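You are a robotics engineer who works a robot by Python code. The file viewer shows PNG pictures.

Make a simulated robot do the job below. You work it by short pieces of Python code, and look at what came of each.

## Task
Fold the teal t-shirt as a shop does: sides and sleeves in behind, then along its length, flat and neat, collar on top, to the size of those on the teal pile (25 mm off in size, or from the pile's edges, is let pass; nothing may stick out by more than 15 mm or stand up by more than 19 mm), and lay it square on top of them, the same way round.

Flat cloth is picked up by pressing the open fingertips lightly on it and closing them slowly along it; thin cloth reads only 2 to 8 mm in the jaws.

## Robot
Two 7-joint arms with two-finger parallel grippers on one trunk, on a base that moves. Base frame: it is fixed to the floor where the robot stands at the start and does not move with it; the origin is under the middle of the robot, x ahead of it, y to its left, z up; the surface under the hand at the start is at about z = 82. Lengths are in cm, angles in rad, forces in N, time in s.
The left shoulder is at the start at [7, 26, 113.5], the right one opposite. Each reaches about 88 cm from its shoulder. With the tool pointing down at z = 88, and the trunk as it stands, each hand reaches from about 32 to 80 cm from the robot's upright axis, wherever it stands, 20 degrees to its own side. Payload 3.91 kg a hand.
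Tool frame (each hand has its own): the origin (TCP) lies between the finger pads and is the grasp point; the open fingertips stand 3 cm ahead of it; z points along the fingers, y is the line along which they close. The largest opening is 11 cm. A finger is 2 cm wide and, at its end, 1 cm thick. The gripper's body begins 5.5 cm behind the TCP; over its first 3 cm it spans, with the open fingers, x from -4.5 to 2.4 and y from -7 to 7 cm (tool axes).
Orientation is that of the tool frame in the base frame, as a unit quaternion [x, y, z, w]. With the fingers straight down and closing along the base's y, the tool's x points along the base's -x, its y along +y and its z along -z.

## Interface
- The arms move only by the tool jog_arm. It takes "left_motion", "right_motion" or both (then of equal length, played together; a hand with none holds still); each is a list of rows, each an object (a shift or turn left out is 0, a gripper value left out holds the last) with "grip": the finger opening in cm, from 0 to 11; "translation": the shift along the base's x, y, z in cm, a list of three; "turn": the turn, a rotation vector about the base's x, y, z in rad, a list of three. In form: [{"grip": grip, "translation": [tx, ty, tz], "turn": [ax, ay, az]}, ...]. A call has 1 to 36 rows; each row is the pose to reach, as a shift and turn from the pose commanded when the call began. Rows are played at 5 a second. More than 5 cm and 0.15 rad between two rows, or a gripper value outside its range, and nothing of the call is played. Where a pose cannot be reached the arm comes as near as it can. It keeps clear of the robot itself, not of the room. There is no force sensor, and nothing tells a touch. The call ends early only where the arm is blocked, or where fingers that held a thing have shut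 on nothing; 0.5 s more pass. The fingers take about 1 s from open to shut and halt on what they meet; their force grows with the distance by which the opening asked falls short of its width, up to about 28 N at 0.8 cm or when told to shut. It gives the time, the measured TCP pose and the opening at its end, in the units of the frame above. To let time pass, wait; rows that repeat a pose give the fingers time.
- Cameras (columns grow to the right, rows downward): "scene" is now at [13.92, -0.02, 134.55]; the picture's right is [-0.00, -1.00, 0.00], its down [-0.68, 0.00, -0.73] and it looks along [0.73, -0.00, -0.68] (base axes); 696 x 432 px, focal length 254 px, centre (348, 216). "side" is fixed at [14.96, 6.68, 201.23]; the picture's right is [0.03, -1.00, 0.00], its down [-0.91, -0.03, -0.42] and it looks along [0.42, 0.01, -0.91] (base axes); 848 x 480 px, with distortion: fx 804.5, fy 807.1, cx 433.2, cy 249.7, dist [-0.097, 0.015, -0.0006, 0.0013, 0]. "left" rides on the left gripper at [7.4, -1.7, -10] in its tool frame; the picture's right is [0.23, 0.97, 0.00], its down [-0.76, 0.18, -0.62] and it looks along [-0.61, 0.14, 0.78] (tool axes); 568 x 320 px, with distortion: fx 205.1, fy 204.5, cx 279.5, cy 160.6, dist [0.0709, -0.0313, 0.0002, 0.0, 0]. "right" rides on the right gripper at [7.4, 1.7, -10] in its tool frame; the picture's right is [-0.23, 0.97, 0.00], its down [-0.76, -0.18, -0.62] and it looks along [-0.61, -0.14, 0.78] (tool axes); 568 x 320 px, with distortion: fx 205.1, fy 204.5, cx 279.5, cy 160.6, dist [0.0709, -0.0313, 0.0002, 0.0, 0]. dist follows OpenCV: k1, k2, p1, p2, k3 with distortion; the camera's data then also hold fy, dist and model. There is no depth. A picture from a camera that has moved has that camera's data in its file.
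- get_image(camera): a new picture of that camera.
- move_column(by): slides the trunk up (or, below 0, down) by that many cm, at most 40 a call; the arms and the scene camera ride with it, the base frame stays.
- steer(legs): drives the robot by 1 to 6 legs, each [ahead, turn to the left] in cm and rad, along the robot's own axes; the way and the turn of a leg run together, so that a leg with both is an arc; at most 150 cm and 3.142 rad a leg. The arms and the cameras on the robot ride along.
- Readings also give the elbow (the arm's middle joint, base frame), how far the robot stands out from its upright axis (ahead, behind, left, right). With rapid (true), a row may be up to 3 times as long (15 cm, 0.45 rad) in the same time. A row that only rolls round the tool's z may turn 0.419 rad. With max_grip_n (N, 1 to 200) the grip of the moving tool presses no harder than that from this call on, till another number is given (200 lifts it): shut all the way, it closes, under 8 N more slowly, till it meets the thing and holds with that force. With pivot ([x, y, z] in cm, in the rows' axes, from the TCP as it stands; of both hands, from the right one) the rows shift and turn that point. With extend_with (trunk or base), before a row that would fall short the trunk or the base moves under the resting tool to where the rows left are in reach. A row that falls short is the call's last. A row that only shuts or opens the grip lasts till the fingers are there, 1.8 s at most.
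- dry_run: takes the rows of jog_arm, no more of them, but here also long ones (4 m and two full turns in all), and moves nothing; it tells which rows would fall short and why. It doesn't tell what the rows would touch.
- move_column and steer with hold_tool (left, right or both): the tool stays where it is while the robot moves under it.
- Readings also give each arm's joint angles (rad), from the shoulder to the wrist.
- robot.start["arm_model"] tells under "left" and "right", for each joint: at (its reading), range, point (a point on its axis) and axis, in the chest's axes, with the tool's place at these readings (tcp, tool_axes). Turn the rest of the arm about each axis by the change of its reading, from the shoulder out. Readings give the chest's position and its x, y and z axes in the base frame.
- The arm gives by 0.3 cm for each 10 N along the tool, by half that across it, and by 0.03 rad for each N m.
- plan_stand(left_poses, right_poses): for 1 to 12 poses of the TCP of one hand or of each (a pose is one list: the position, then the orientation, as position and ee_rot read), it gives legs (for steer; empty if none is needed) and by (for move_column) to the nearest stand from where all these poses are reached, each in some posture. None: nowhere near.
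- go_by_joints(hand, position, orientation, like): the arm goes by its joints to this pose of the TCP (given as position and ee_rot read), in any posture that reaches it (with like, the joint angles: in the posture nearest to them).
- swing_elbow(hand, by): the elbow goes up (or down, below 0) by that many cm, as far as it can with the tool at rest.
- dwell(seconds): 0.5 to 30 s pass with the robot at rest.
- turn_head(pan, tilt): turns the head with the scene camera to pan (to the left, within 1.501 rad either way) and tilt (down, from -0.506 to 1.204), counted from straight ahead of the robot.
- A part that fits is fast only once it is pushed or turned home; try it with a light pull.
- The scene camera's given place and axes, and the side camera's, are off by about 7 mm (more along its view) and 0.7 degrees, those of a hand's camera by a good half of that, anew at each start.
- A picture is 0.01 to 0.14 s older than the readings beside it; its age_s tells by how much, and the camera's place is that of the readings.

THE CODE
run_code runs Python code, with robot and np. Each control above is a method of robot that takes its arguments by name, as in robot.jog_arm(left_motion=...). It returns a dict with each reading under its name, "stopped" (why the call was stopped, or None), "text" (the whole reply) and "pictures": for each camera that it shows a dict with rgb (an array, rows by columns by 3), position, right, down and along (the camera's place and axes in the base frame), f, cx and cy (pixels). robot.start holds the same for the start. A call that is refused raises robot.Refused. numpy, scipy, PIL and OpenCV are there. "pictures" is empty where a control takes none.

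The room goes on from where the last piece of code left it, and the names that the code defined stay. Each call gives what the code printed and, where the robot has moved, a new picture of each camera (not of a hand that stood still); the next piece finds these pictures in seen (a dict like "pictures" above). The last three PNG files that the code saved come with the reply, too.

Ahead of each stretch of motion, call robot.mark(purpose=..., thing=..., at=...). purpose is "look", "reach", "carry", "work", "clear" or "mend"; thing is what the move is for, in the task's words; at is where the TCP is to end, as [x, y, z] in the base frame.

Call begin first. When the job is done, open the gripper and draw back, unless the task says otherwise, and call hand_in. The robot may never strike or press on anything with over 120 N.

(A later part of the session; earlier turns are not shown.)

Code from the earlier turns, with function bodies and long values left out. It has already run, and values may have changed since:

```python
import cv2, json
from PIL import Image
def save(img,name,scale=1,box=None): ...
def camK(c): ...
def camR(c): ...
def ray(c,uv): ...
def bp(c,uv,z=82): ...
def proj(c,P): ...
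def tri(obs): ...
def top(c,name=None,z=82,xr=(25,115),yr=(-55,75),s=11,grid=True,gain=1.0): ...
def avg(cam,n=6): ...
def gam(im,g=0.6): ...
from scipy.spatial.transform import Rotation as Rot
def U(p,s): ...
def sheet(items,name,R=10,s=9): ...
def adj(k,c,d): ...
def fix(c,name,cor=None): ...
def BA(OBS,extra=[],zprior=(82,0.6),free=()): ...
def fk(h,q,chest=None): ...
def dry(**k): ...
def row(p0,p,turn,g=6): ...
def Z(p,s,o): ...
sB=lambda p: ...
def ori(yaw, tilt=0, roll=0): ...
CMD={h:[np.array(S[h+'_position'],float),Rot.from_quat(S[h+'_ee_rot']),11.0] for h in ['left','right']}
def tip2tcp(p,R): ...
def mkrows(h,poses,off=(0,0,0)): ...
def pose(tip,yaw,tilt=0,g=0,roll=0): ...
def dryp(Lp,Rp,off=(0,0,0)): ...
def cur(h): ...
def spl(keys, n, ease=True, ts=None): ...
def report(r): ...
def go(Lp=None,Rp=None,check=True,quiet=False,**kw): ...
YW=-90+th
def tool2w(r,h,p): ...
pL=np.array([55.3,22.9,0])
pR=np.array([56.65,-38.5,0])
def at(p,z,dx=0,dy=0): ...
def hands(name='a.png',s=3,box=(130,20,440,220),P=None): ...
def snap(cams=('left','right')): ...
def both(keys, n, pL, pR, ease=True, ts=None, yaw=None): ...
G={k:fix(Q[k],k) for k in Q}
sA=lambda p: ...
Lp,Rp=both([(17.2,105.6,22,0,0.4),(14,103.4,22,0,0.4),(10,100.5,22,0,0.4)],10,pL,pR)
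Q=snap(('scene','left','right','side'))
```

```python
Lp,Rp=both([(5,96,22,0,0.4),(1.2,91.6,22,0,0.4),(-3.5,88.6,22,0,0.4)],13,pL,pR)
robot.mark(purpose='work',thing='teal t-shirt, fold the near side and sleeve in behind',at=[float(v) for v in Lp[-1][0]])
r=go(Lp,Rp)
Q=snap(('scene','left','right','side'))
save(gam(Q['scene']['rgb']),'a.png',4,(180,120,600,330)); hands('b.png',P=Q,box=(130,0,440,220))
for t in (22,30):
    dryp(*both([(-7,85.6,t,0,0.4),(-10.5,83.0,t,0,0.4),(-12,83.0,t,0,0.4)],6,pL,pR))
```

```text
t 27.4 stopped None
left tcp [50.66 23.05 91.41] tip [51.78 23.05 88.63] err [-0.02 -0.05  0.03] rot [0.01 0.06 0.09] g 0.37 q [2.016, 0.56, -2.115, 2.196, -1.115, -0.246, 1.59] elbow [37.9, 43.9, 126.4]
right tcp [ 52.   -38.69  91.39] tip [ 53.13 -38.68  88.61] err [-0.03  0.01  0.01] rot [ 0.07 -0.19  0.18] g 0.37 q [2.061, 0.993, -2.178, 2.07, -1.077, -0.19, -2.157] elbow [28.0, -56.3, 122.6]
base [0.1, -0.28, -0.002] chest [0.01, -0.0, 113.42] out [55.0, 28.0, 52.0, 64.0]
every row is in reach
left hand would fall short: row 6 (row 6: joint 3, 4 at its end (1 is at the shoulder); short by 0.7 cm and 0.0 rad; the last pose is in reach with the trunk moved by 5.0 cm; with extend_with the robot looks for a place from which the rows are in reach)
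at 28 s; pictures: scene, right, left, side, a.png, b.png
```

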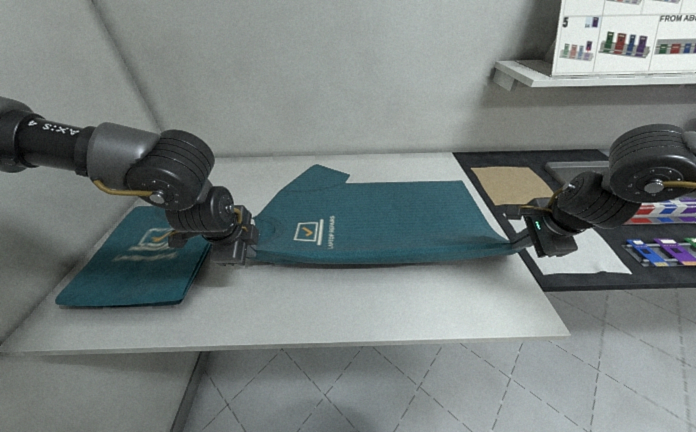

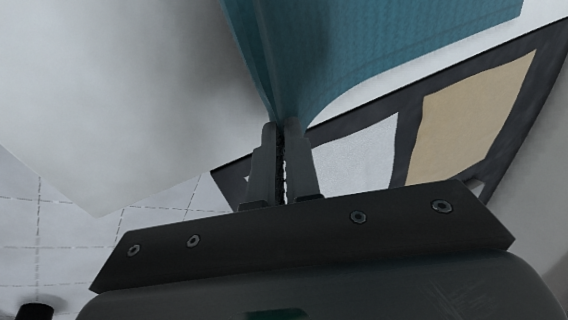

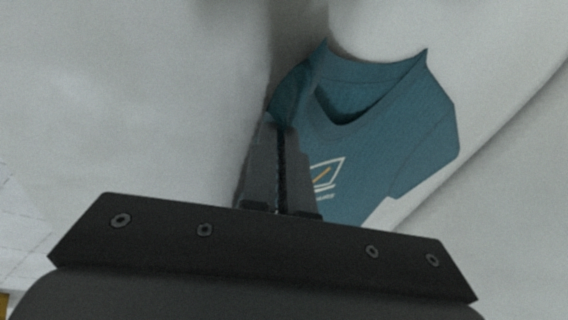

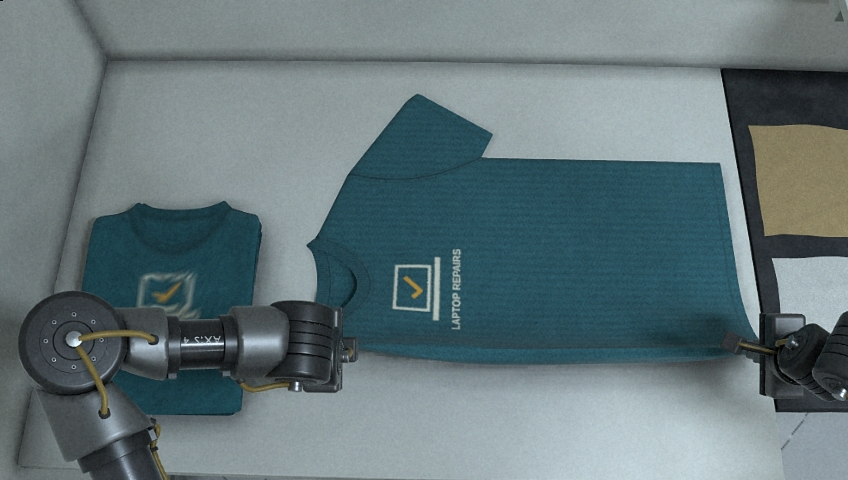

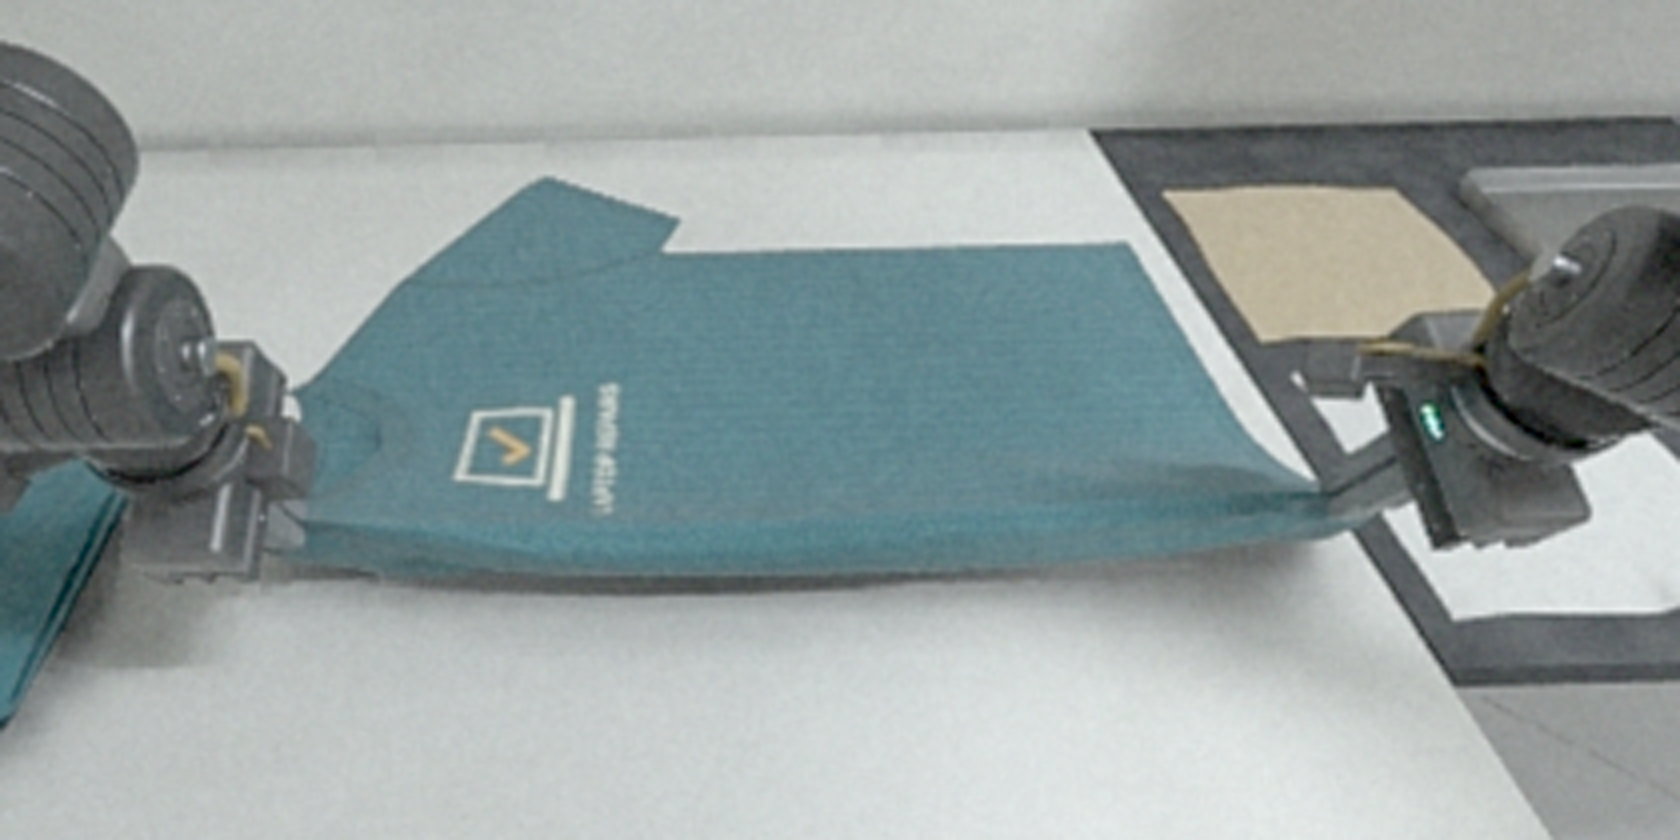

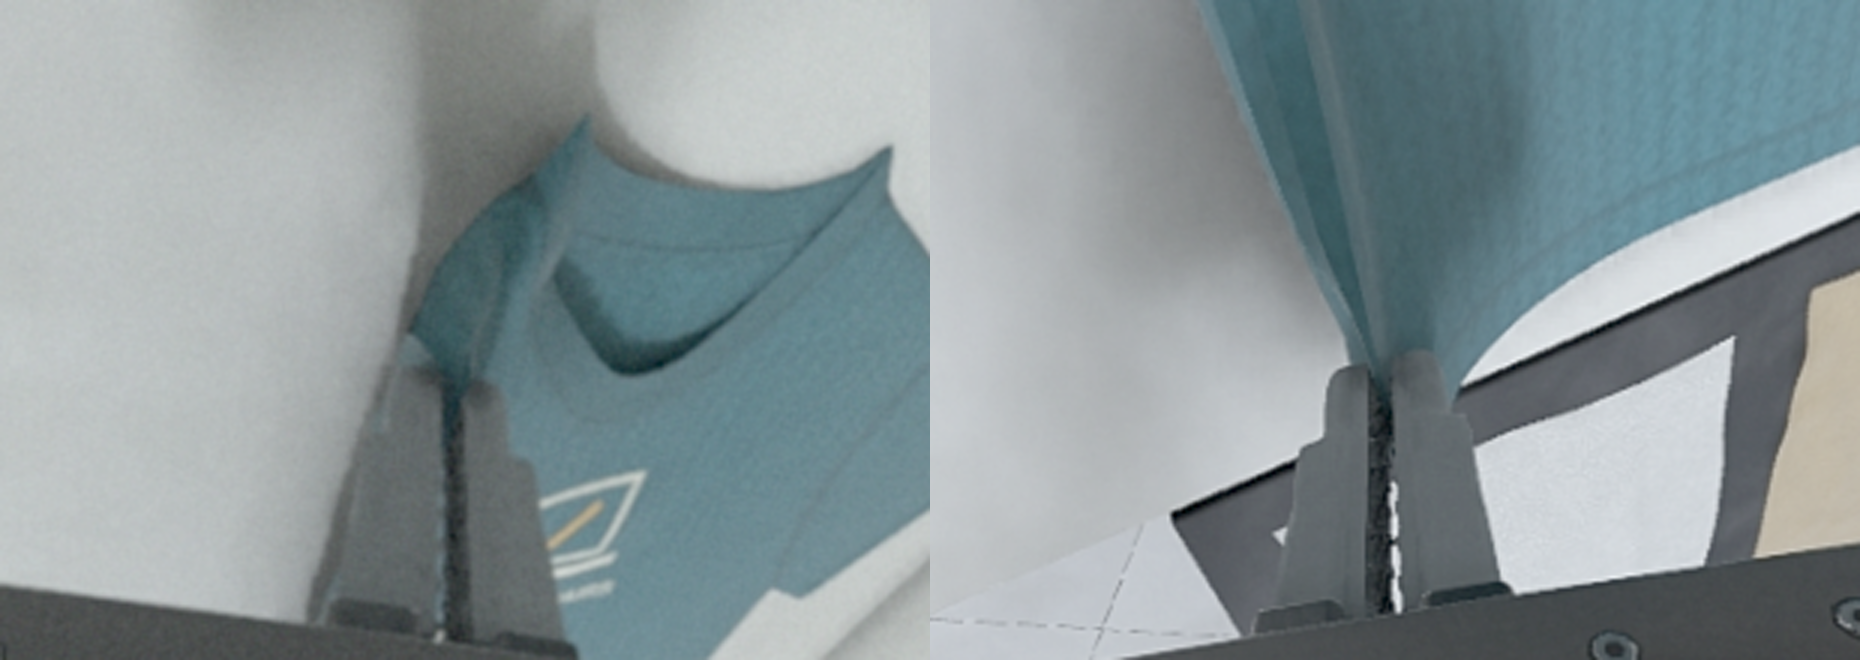

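```python
Lp,Rp=both([(-7,85.6,26,0,0.4),(-10.3,83.5,29,0,0.4)],9,pL,pR)
robot.mark(purpose='work',thing='teal t-shirt, fold the near side and sleeve in behind',at=[float(v) for v in Lp[-1][0]])
r=go(Lp,Rp,quiet=True)
Q1=snap(('left','right'))
ks=[(-10.35,83.6,29,1.5,0.4),(-10.45,83.8,29,2.3,0.4),(-10.6,84.0,29,3.0,0.4),(-11.0,84.4,28,3.4,0.4),(-11.5,85.2,26,3.8,0.4),(-11.8,86.5,23,4.2,0.4),(-11.5,88.2,19,4.6,0.4),(-10.8,89.6,15,5.0,0.4),(-10.2,90.3,12,5.0,0.4)]
Lp=[pose(at(pL,z,dx,sp/2),YW,t,g) for dx,z,t,g,sp in ks]; Rp=[pose(at(pR,z,dx,-sp/2),YW,t,g) for dx,z,t,g,sp in ks]
robot.mark(purpose='clear',thing='teal t-shirt, near fold',at=[float(v) for v in Lp[-1][0]])
r=go(Lp,Rp)
Q=snap(('scene','left','right','side'))
hands('b.png',P=Q1,box=(130,0,440,220))
top(fix(Q['side'],'side'),'a.png',z=82.5,gain=1.4);
```

```text
t 32.7 stopped None
left tcp [44.49 23.05 93.24] tip [45.11 23.05 90.3 ] err [ 0.01 -0.05  0.01] rot [-0.01  0.14 -0.1 ] g 4.96 q [2.175, 0.532, -2.213, 2.323, -1.028, -0.03, 1.695] elbow [35.9, 43.1, 131.1]
right tcp [ 45.81 -38.71  93.25] tip [ 46.43 -38.7   90.32] err [-0.02 -0.01  0.02] rot [ 0.14 -0.02  0.08] g 4.96 q [2.112, 1.035, -2.098, 2.183, -1.279, 0.002, -2.063] elbow [26.3, -57.2, 123.3]
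base [0.1, -0.28, -0.002] chest [0.01, -0.03, 113.45] out [50.0, 28.0, 51.0, 65.0]
at 33 s; pictures: scene, right, left, side, b.png, a.png
```

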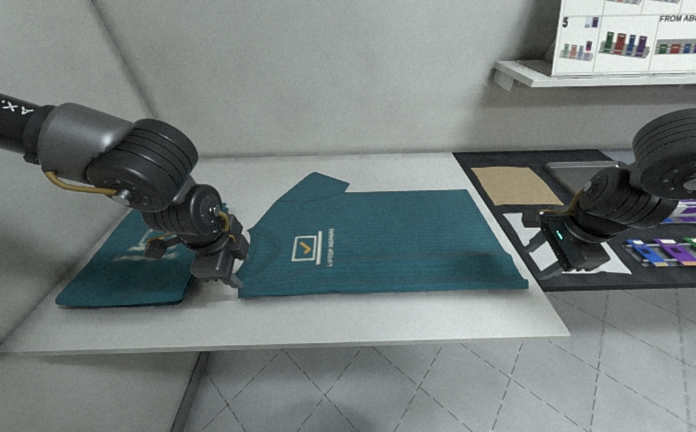

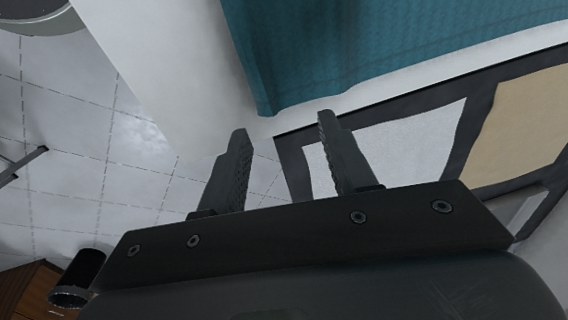

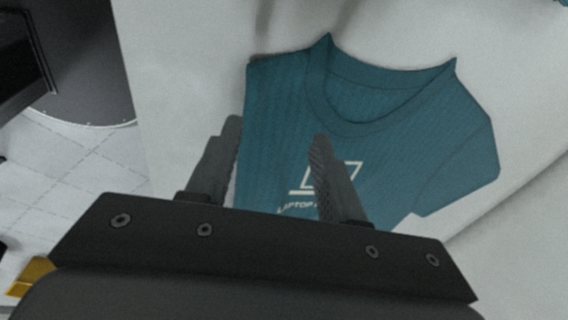

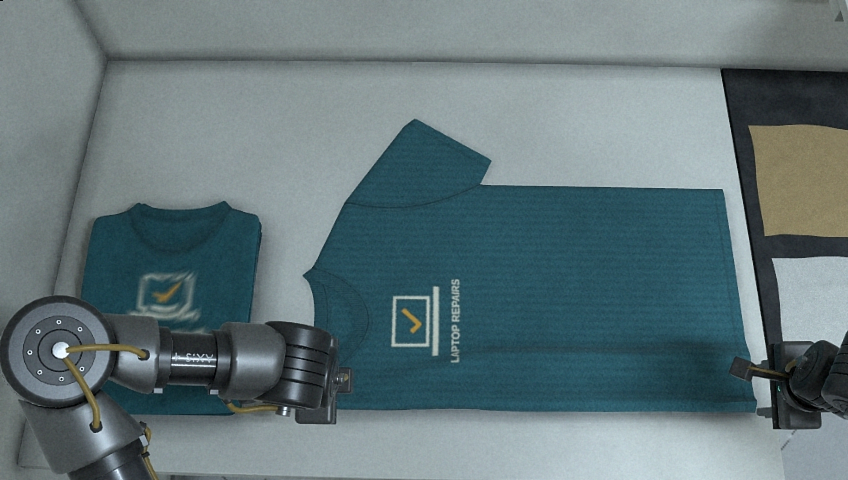

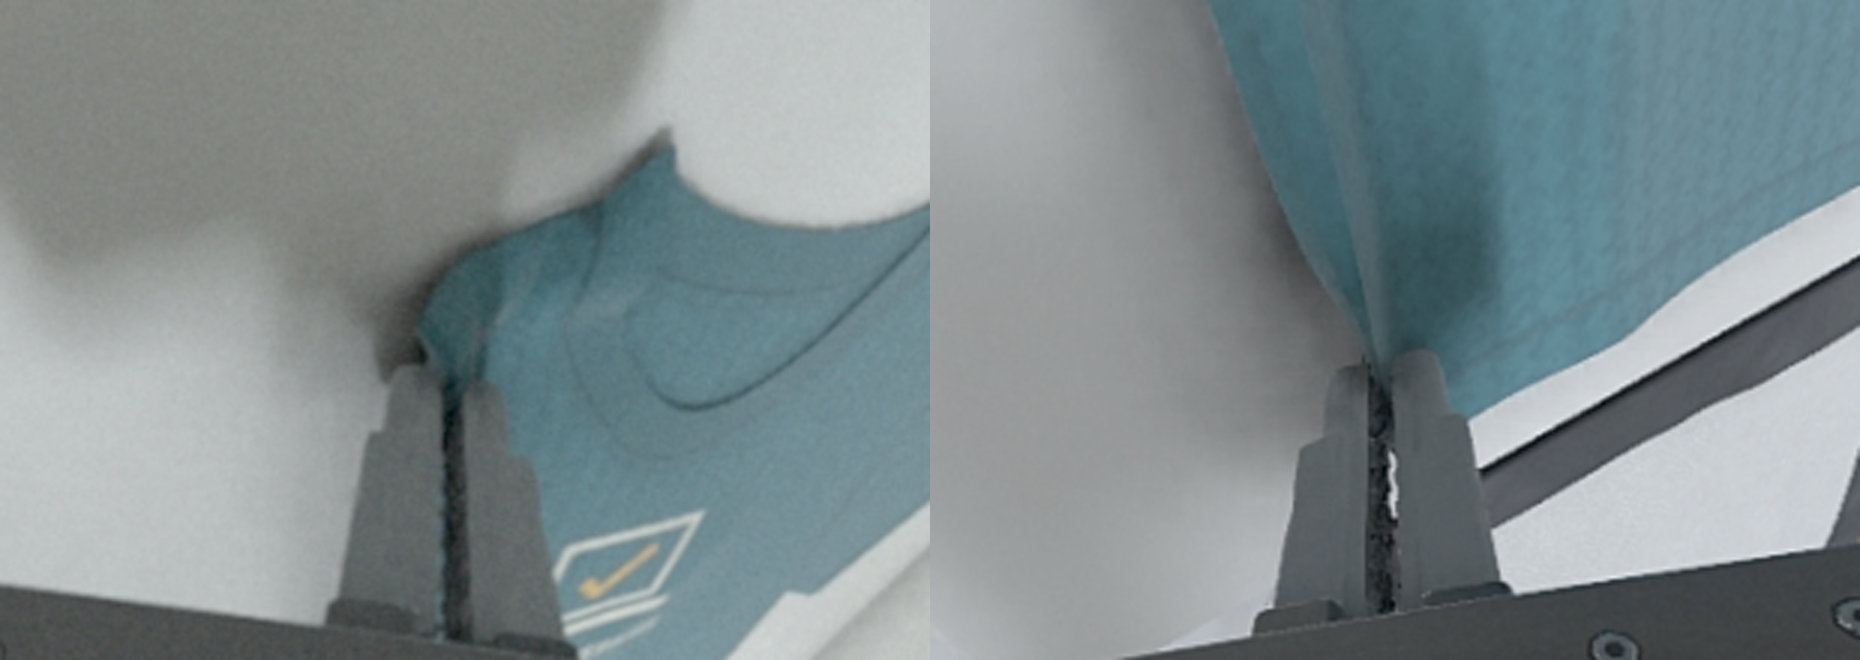

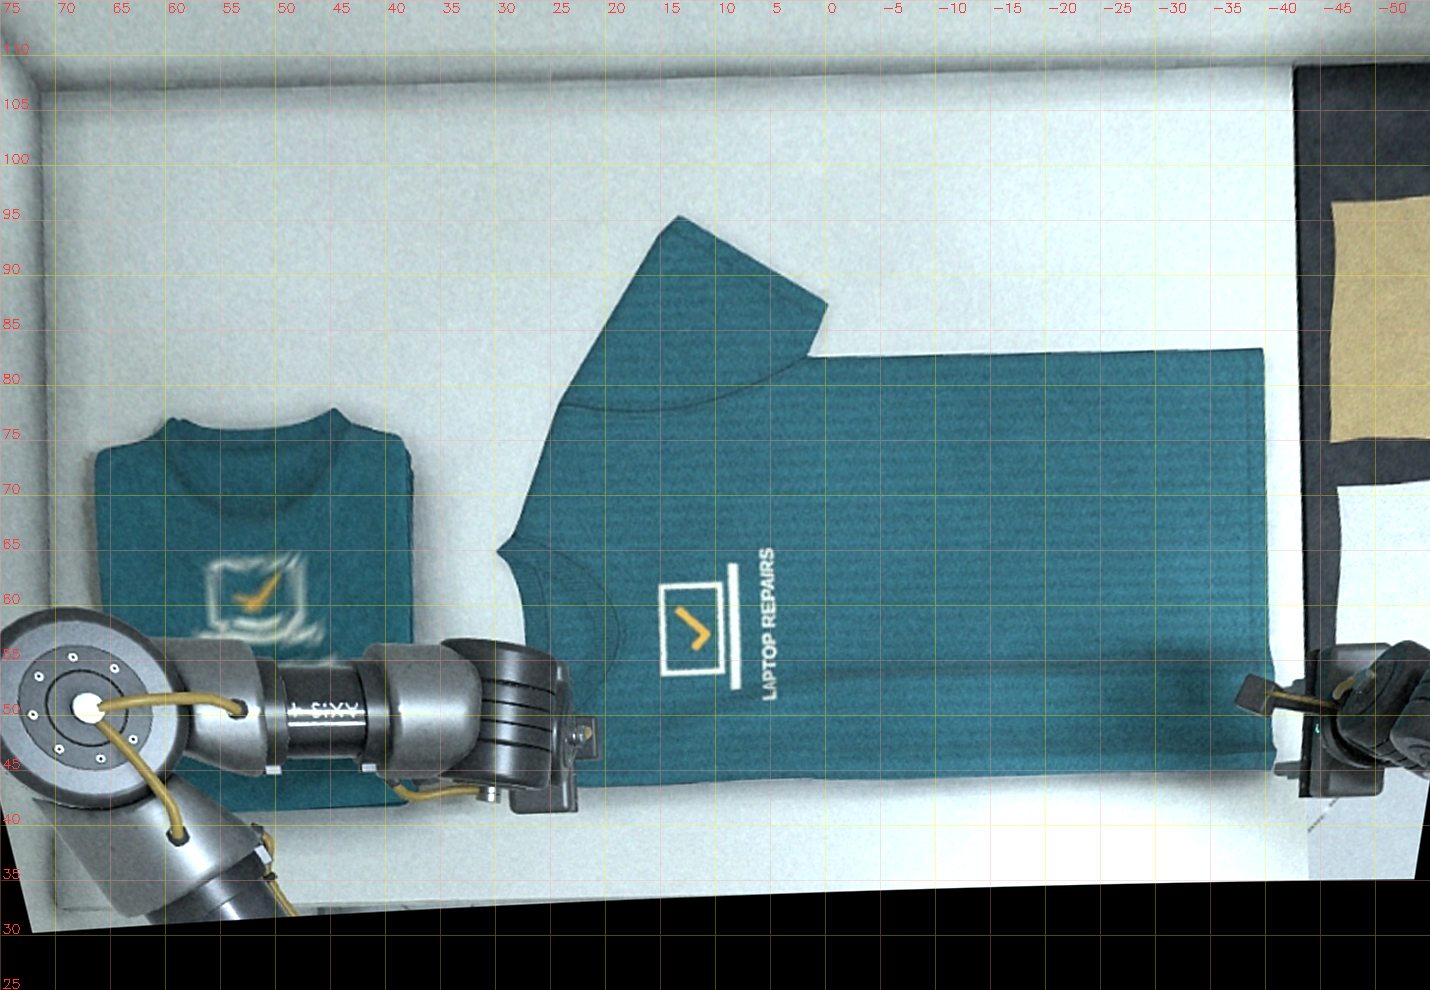

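```python
P2=Q
save(gam(Q['right']['rgb']),'a.png',5,(180,0,480,160)); save(gam(Q['left']['rgb']),'b.png',3); save(gam(Q['scene']['rgb']),'c.png',5,(220,160,560,320))
c=fix(Q['left'],'left')
for z in (20,25,30,35,40): print(z,bp(c,[(135,122),(100,126),(60,121),(30,106),(52,90),(25,12)],z)[:,:2].tolist())
```

```text
20 [[11.814541985850479, -22.803973856052032], [0.08210267244663072, -26.380231577396273], [-11.596432301309058, -25.900212038977187], [-18.384177757479463, -20.902388522824438], [-10.216949896284646, -13.780371159351994], [-10.123542287975063, 9.137478475439345]]
25 [[13.557270342309636, -19.577060366459044], [2.536372914825421, -22.936427371763287], [-8.43388933081048, -22.485519768085233], [-14.809975704499372, -17.790801230801982], [-7.1380689406360105, -11.100715670340698], [-7.050326260479935, 10.42722607617955]]
30 [[15.299998698768796, -16.35014687686605], [4.990643157204204, -19.492623166130308], [-5.271346360311902, -19.0708274971933], [-11.235773651519281, -14.679213938779526], [-4.059187984987375, -8.421060181329395], [-3.9771102329848063, 11.71697367691976]]
35 [[17.04272705522795, -13.123233387273068], [7.444913399582987, -16.04881896049733], [-2.1088033898133247, -15.656135226301352], [-7.66157159853919, -11.56762664675707], [-0.9803070293387393, -5.741404692318099], [-0.903894205489685, 13.00672127765997]]
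40 [[18.785455411687106, -9.89631989768008], [9.899183641961773, -12.60501475486435], [1.053739580685253, -12.241442955409411], [-4.087369545559099, -8.456039354734614], [2.0985739263099035, -3.061749203306796], [2.1693218220054433, 14.296468878400177]]
at 33 s; pictures: a.png, b.png, c.png
```

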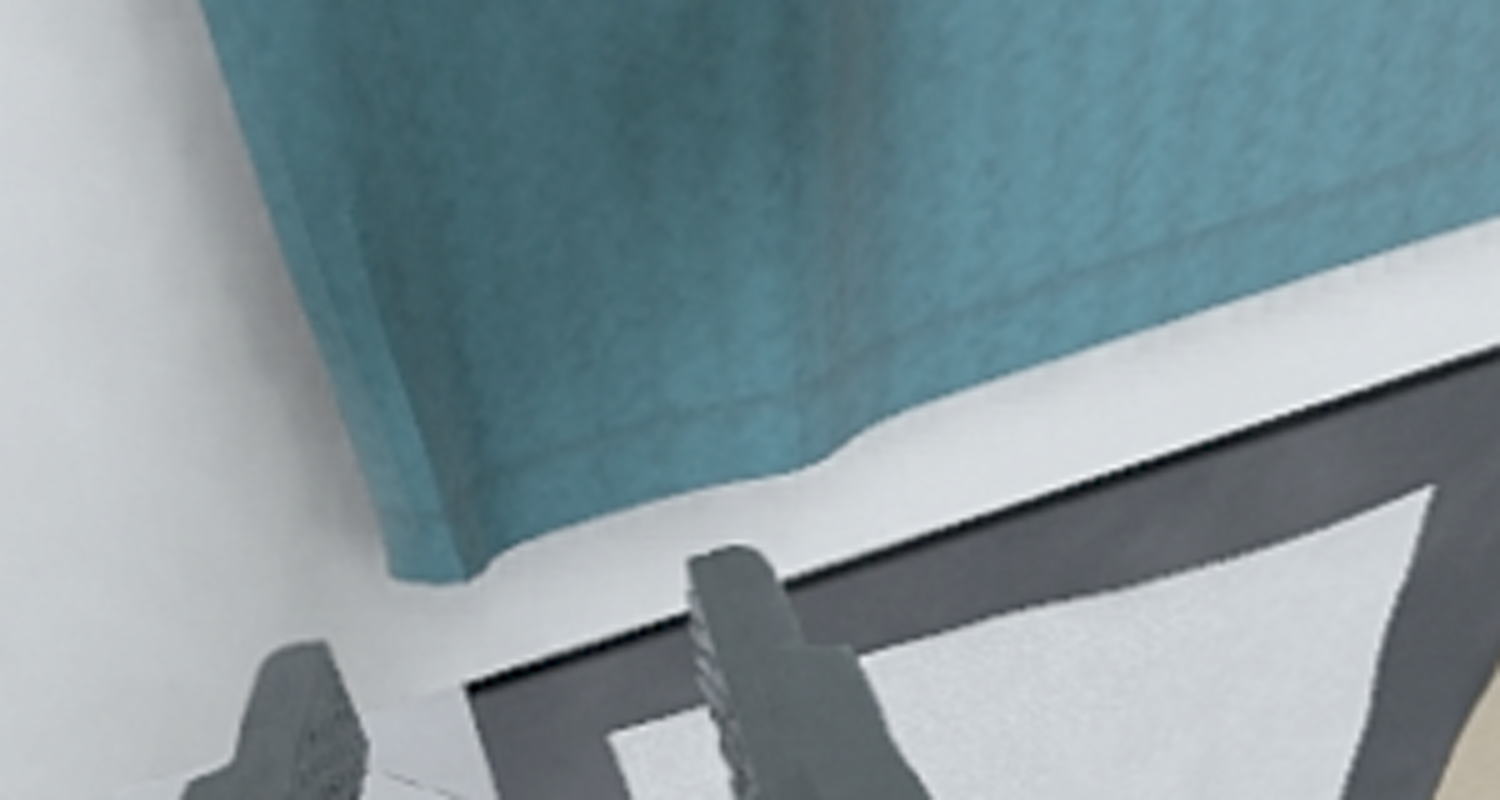

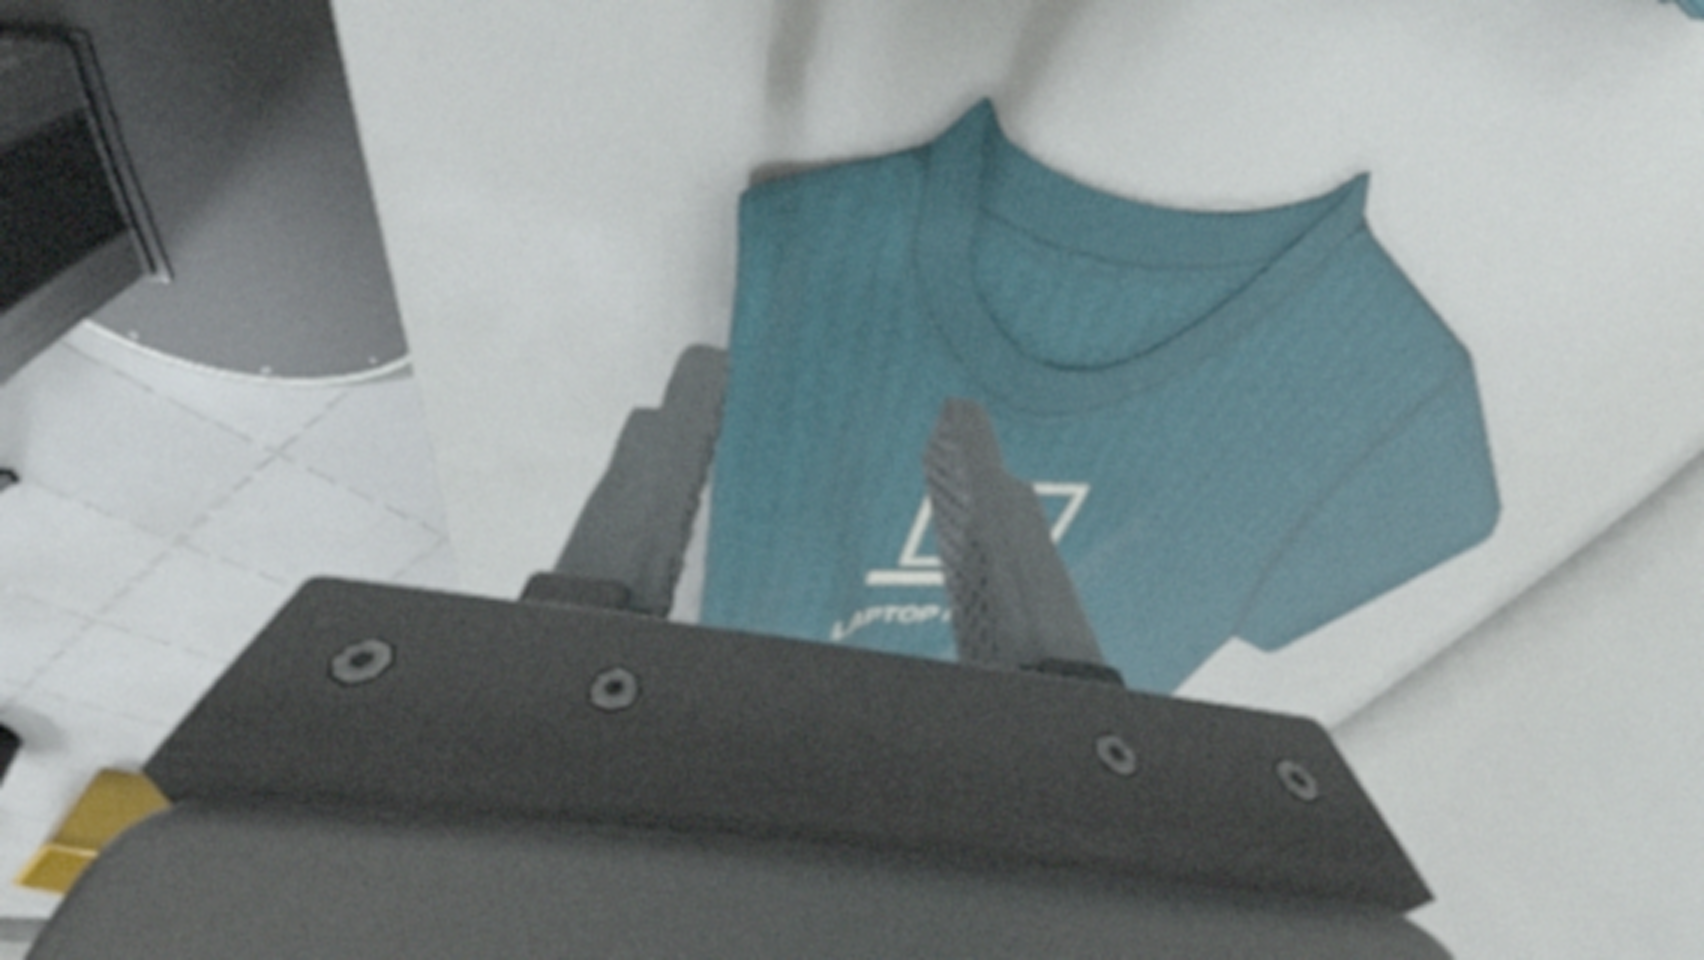

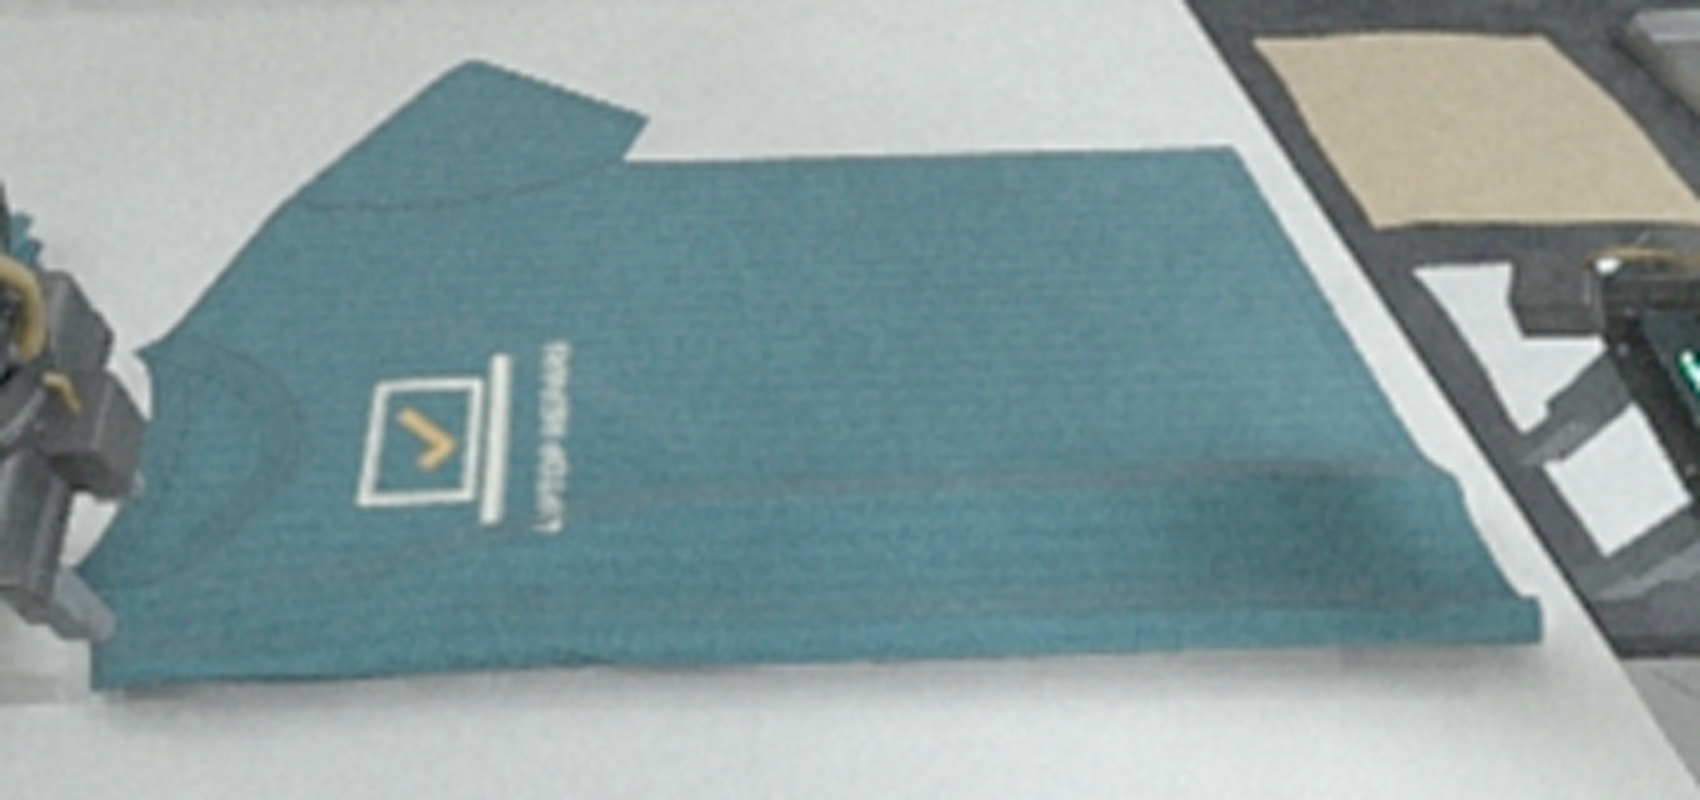

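```python
def avgf(cam,n=8):
    ims=[robot.get_image(camera=cam)['pictures'][cam] for _ in range(n)]
    c=dict(ims[-1]); c['rgb']=np.mean([i['rgb'].astype(np.float32) for i in ims],0); c['sd']=np.std([i['rgb'].astype(float) for i in ims],0).mean(); return c
def enh(c,name,z=82.6,xr=(38,80),yr=(-45,35),s=14,b1=3,b2=40,k=6):
    xs=np.arange(xr[1],xr[0],-1/s); ys=np.arange(yr[1],yr[0],-1/s)
    X,Y=np.meshgrid(xs,ys,indexing='ij')
    uv=proj(c,np.c_[X.ravel(),Y.ravel(),np.full(X.size,z)]).reshape(X.shape+(2,)).astype(np.float32)
    im=cv2.remap(c['rgb'].astype(np.float32),uv[...,0],uv[...,1],cv2.INTER_CUBIC)
    m=((im[...,2]-im[...,0])>0.28*im[...,2]).astype(np.float32); g=im[...,1]+im[...,2]
    bl=lambda a,sg: cv2.GaussianBlur(a*m,(0,0),sg)/(cv2.GaussianBlur(m,(0,0),sg)+1e-4)
    e=np.clip(128+128*k*(bl(g,b1)/(bl(g,b2)+1e-3)-1),0,255)*m
    e=cv2.cvtColor(e.astype(np.uint8),cv2.COLOR_GRAY2RGB)
    for x in range(int(np.ceil(xr[0]/5)*5),int(xr[1])+1,5): cv2.putText(e,'-'+str(x),(0,int((xr[1]-x)*s)+4),0,0.45,(255,60,60),1)
    for y in range(int(np.ceil(yr[0]/5)*5),int(yr[1])+1,5): cv2.putText(e,'|'+str(y),(int((yr[1]-y)*s)-2,12),0,0.45,(255,60,60),1)
    if name: Image.fromarray(e).save(name)
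    return e
A={k:avgf(k) for k in ['side','scene','left']}; print([A[k]['sd'] for k in A])
enh(fix(A['side'],'side'),'a.png');enh(fix(A['scene'],'scene'),'b.png');enh(fix(A['left'],'left'),'c.png');
```

```text
[np.float64(2.3480088690206222), np.float64(2.1934482213685116), np.float64(5.384920714948451)]
at 33 s; pictures: a.png, b.png, c.png
```

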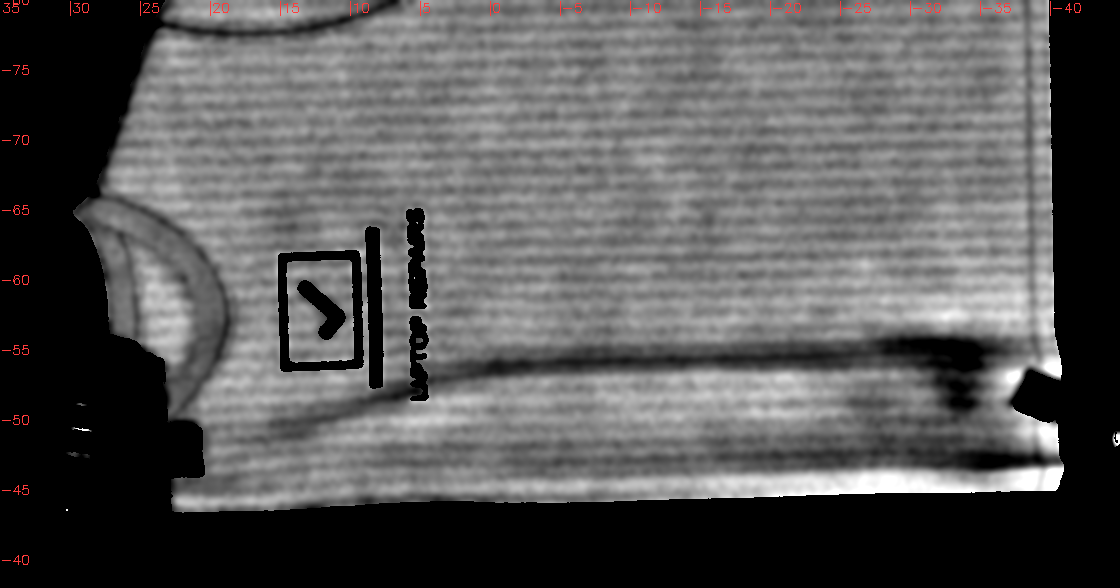

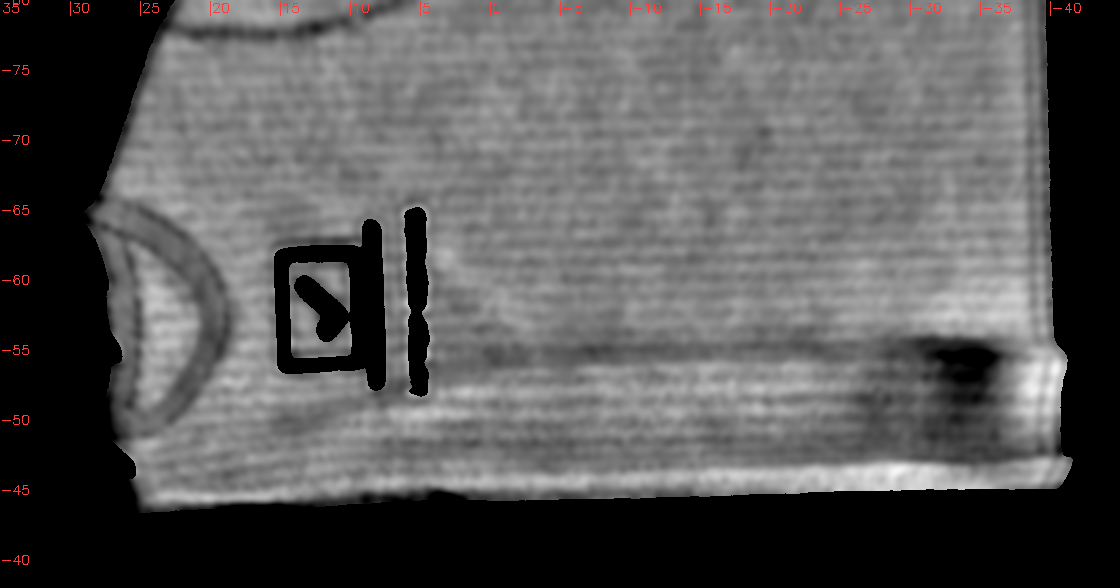

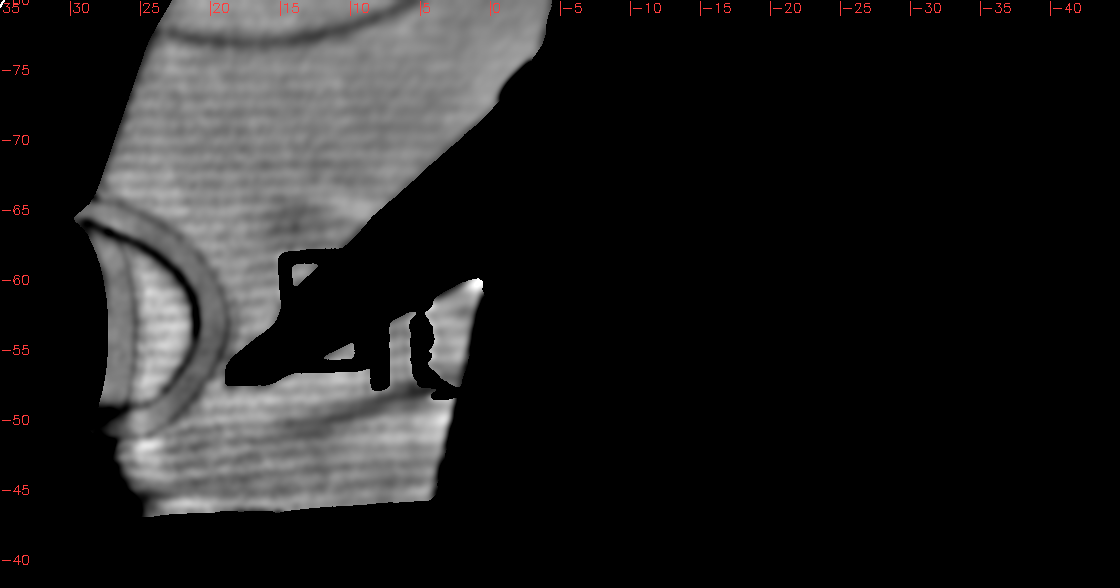

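```python
G={k:fix(P2[k],k) for k in P2}
zr=lambda p:Z(p,5,(180,0)); zs=lambda p:Z(p,5,(220,160))
print('ridge',tri([(G['right'],zr((468,582))),(G['scene'],zs((1537,598)))]))
print('edge',tri([(G['right'],zr((391,577))),(G['scene'],zs((1542,640)))]))
print('dip',tri([(G['right'],zr((505,550))),(G['scene'],zs((1513,594)))]))
print('bump',tri([(G['right'],zr((815,468))),(G['scene'],zs((1455,478)))]))
print('sh corner',tri([(G['left'],U((742,193),3)),(G['scene'],zs((92,690)))]))
print('cf',tri([(G['left'],U((1369,171),3)),(G['scene'],zs((135,352))),(G['side'],(302.5,275.5))]))
print('cn',tri([(G['left'],U((988,97),3)),(G['scene'],zs((72,570)))]))
print('fhem',bp(G['side'],[(722.5,189.5)],82.3),bp(G['scene'],[zs((1232,148))],82.3))
print('fpit',bp(G['side'],[(480,185)],82.3),bp(G['scene'],[zs((622,162))],82.3))
print('fsh',bp(G['side'],[(346,203)],82.3),bp(G['left'],[U((1470,355),3)],82.3))
seq=[(60,88,0),(71.7,82,0),(62,98,0),(48,107,0),(46,105,0),(58,95,-10),(70,84,-20),(72,83,-28)]
for off in [(6,0,0),(9,0,0),(12,0,0),(15,0,0),(12,0,5),(12,0,-5)]:
    print(off)
    dryp([pose((x-.7,24,z),-88.6,t,5) for x,z,t in seq],[pose((x+.7,-38,z),-88.6,t,5) for x,z,t in seq],off)
```

```text
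ridge (array([ 46.47, -40.57,  84.07]), [array([-0.1,  0.4]), array([-0.2, -0. ])])
edge (array([ 44.97, -40.5 ,  82.98]), [array([-0.1,  0.6]), array([-0.3, -0. ])])
dip (array([ 47.55, -40.68,  82.75]), [array([ 0. , -0.2]), array([0.1, 0. ])])
bump (array([ 54.46, -41.01,  82.87]), [array([-0.7,  1. ]), array([-0.5, -0.3])])
sh corner (array([43.06, 25.12, 83.04]), [array([-0.1, -0.1]), array([ 0., -0.])])
cf (array([64.97, 29.88, 82.22]), [array([0.1, 0.1]), array([-0.2,  0.1]), array([ 0.2, -0.2])])
cn (array([50.21, 28.85, 81.75]), [array([1.1, 1. ]), array([-0.2,  0.5])])
fhem [[ 83.38 -39.89  82.3 ]] [[ 83.29 -39.84  82.3 ]]
fpit [[82.57  1.58 82.3 ]] [[82.52  1.75 82.3 ]]
fsh [[78.29 23.97 82.3 ]] [[77.93 24.31 82.3 ]]
(6, 0, 0)
left hand would fall short: row 7, 8 (row 7: joint 3, 5 at its end (1 is at the shoulder); short by 2.8 cm and 0.035 rad; the last pose is in reach with the trunk moved by -5.0 cm; with extend_with the robot looks for a place from which the rows are in reach)
right hand would fall short: row 7, 8 (row 7: joint 3, 5 at its end (1 is at the shoulder); short by 5.9 cm and 0.052 rad; no clear posture reaches the last pose from here; it does with the base 20.0 cm ahead and 0.0 to the left; it does with the tool turned by [0.017, -0.524, 0.0] rad about the base axes; with extend_with the robot looks for a place from which the rows are in reach)
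(9, 0, 0)
left hand would fall short: row 8 (row 8: joint 3 at its end (1 is at the shoulder); short by 2.7 cm and 0.14 rad; the last pose is in reach with the trunk moved by 5.0 cm; with extend_with the robot looks for a place from which the rows are in reach)
right hand would fall short: row 7, 8 (row 7: joint 3, 5 at its end (1 is at the shoulder); short by 2.8 cm and 0.035 rad; another posture of the arm reaches the last pose; with extend_with the robot looks for a place from which the rows are in reach)
(12, 0, 0)
left hand would fall short: row 8 (row 8: joint 3, 5 at its end (1 is at the shoulder); short by 1.4 cm and 0.07 rad; the last pose is in reach with the trunk moved by 10.0 cm; with extend_with the robot looks for a place from which the rows are in reach)
right hand would fall short: row 8 (row 8: joint 3, 5 at its end (1 is at the shoulder); short by 2.7 cm and 0.14 rad; the last pose is in reach with the trunk moved by 5.0 cm; with extend_with the robot looks for a place from which the rows are in reach)
(15, 0, 0)
left hand would fall short: row 5 (row 5: joint 4 at its end (1 is at the shoulder); short by 1.7 cm and 0.0 rad; the last pose is in reach with the trunk moved by 15.0 cm; with extend_with the robot looks for a place from which the rows are in reach)
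right hand would fall short: row 8 (row 8: joint 3, 5 at its end (1 is at the shoulder); short by 1.6 cm and 0.087 rad; the last pose is in reach with the trunk moved by 10.0 cm; with extend_with the robot looks for a place from which the rows are in reach)
(12, 0, 5)
left hand would fall short: row 5, 8 (row 5: joint 3, 4 at its end (1 is at the shoulder); short by 0.6 cm and 0.0 rad; the last pose is in reach with the trunk moved by 5.0 cm; with extend_with the robot looks for a place from which the rows are in reach)
right hand would fall short: row 8 (row 8: joint 3 at its end (1 is at the shoulder); short by 2.7 cm and 0.14 rad; another posture of the arm reaches the last pose; with extend_with the robot looks for a place from which the rows are in reach)
(12, 0, -5)
left hand would fall short: row 8 (row 8: joint 3, 5 at its end (1 is at the shoulder); short by 1.6 cm and 0.087 rad; the last pose is in reach with the trunk moved by 15.0 cm; with extend_with the robot looks for a place from which the rows are in reach)
right hand would fall short: row 7, 8 (row 7: joint 3, 5 at its end (1 is at the shoulder); short by 0.7 cm and 0.017 rad; the last pose is in reach with the trunk moved by 10.0 cm; with extend_with the robot looks for a place from which the rows are in reach)
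at 33 s; pictures: scene, side
```

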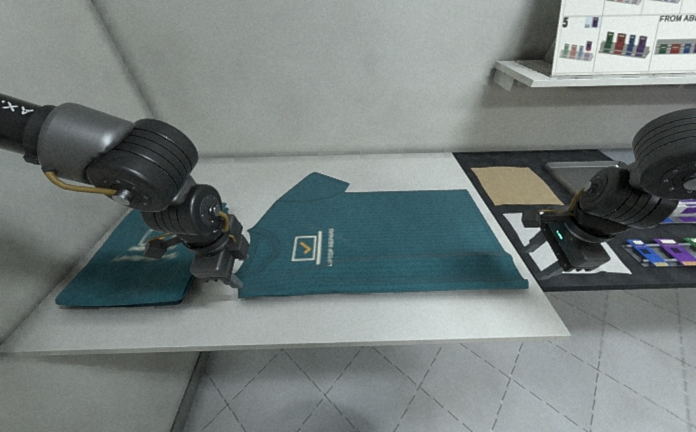

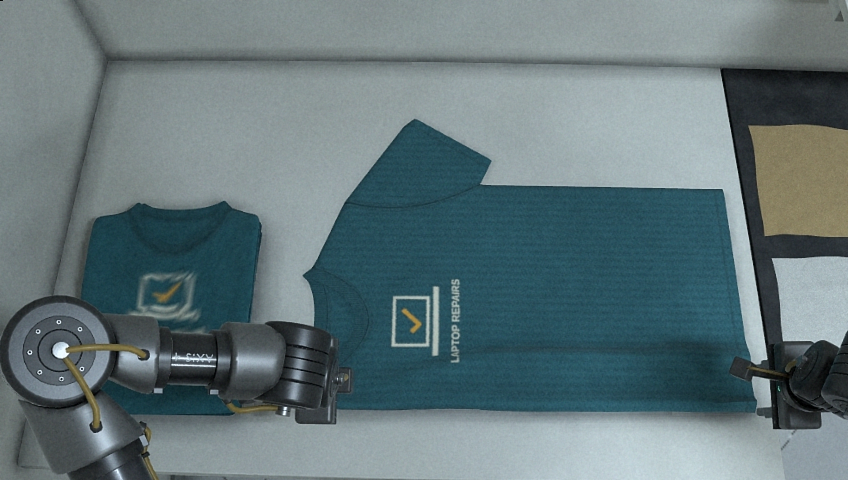

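```python
qL=np.array([71.3,23.6,0]); qR=np.array([72.5,-38.1,0]); YW2=-88.8
seq=[(-10,88,0),(0,82,0),(-1.5,86,0),(-8,96,0),(-16,103,-5),(-25,106.6,-12),(-27,106,-12),(-24,103.4,-12),(-20,100.5,-12),(-15.5,96,-14),(-12,91.6,-16),(-8,88.6,-18),(-4.5,85.6,-20),(-1.3,83.3,-22),(0.5,83.6,-18),(1,88,-5)]
for off in [(10,0,0),(12,0,0),(13.5,0,0),(15,0,0),(13.5,0,4)]:
    print(off)
    dryp([pose(at(qL,z,x),YW2,t,5) for x,z,t in seq],[pose(at(qR,z,x),YW2,t,5) for x,z,t in seq],off)
```

```text
(10, 0, 0)
left hand would fall short: row 14 (row 14: joint 3 at its end (1 is at the shoulder); short by 0.7 cm and 0.0 rad; another posture of the arm reaches the last pose; with extend_with the robot looks for a place from which the rows are in reach)
right hand would fall short: row 14, 15 (row 14: joint 3, 5 at its end (1 is at the shoulder); short by 3.2 cm and 0.035 rad; another posture of the arm reaches the last pose; with extend_with the robot looks for a place from which the rows are in reach)
(12, 0, 0)
right hand would fall short: row 14, 15 (row 14: joint 3, 5 at its end (1 is at the shoulder); short by 1.5 cm and 0.017 rad; another posture of the arm reaches the last pose; with extend_with the robot looks for a place from which the rows are in reach)
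(13.5, 0, 0)
every row is in reach
(15, 0, 0)
every row is in reach
(13.5, 0, 4)
every row is in reach
at 33 s; pictures: scene, side
```

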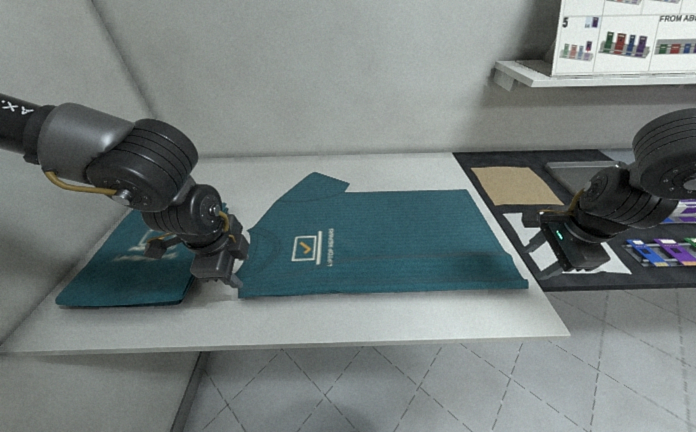

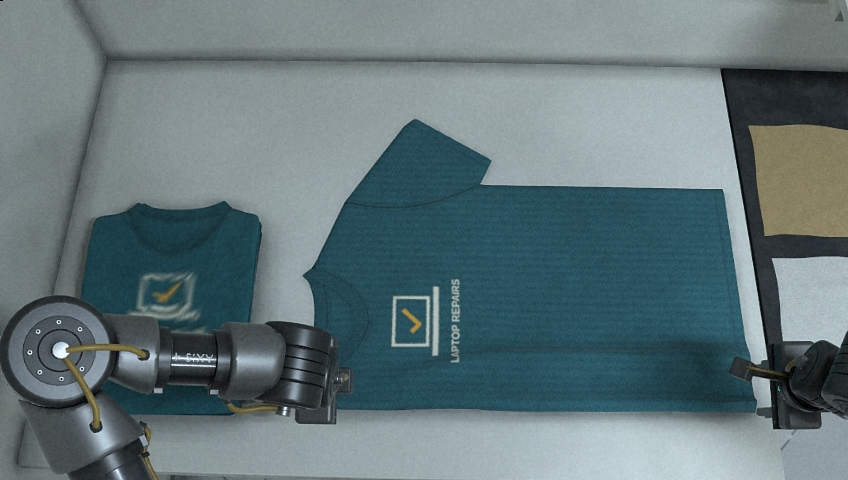

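```python
robot.mark(purpose='reach',thing='teal t-shirt, far side at shoulder and hem',at=[71.3,23.6,87.5])
r=robot.steer(legs=[[14,0]])
print(r['text'])
def sync(r):
    for h in ['left','right']:
        CMD[h][0]=np.array(r[h+'_position'],float); CMD[h][1]=Rot.from_quat(r[h+'_ee_rot'])
old={h:CMD[h][0].copy() for h in CMD}
sync(r); print({h:CMD[h][0]-old[h] for h in CMD})
Q=snap(('scene','left','right','side'))
top(fix(Q['scene'],'scene'),'a.png',z=82.3,gain=1.4);
```

```text
t: 34.6
left_position: [58.51, 23.18, 93.23]
left_ee_rot: [0.694, 0.713, 0.073, 0.075]
left_grip_width: 4.96
left_joint angles: [2.173, 0.532, -2.215, 2.325, -1.028, -0.033, 1.698]
left_elbow: [50.0, 43.2, 131.1]
right_position: [59.99, -38.57, 93.26]
right_ee_rot: [0.693, 0.713, 0.074, 0.075]
right_grip_width: 4.96
right_joint angles: [2.112, 1.035, -2.098, 2.185, -1.279, 0.0, -2.063]
right_elbow: [40.6, -57.1, 123.2]
trunk travel left (down, up): [-64.5, 29.5]
robot x, y, heading: [14.26, -0.08, -0.001]
stands out: [50.0, 28.0, 51.0, 65.0]
chest position: [14.1, 0.01, 113.45]
chest axes: [[1.0, 0.0022, 0.0006], [-0.0022, 1.0, 0.0], [-0.0006, 0.0, 1.0]]
head pan, tilt: [-0.003, 0.75]
{'left': array([14.03,  0.08, -0.  ]), 'right': array([14.16,  0.13,  0.03])}
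at 35 s; pictures: scene, right, left, side, a.png
```

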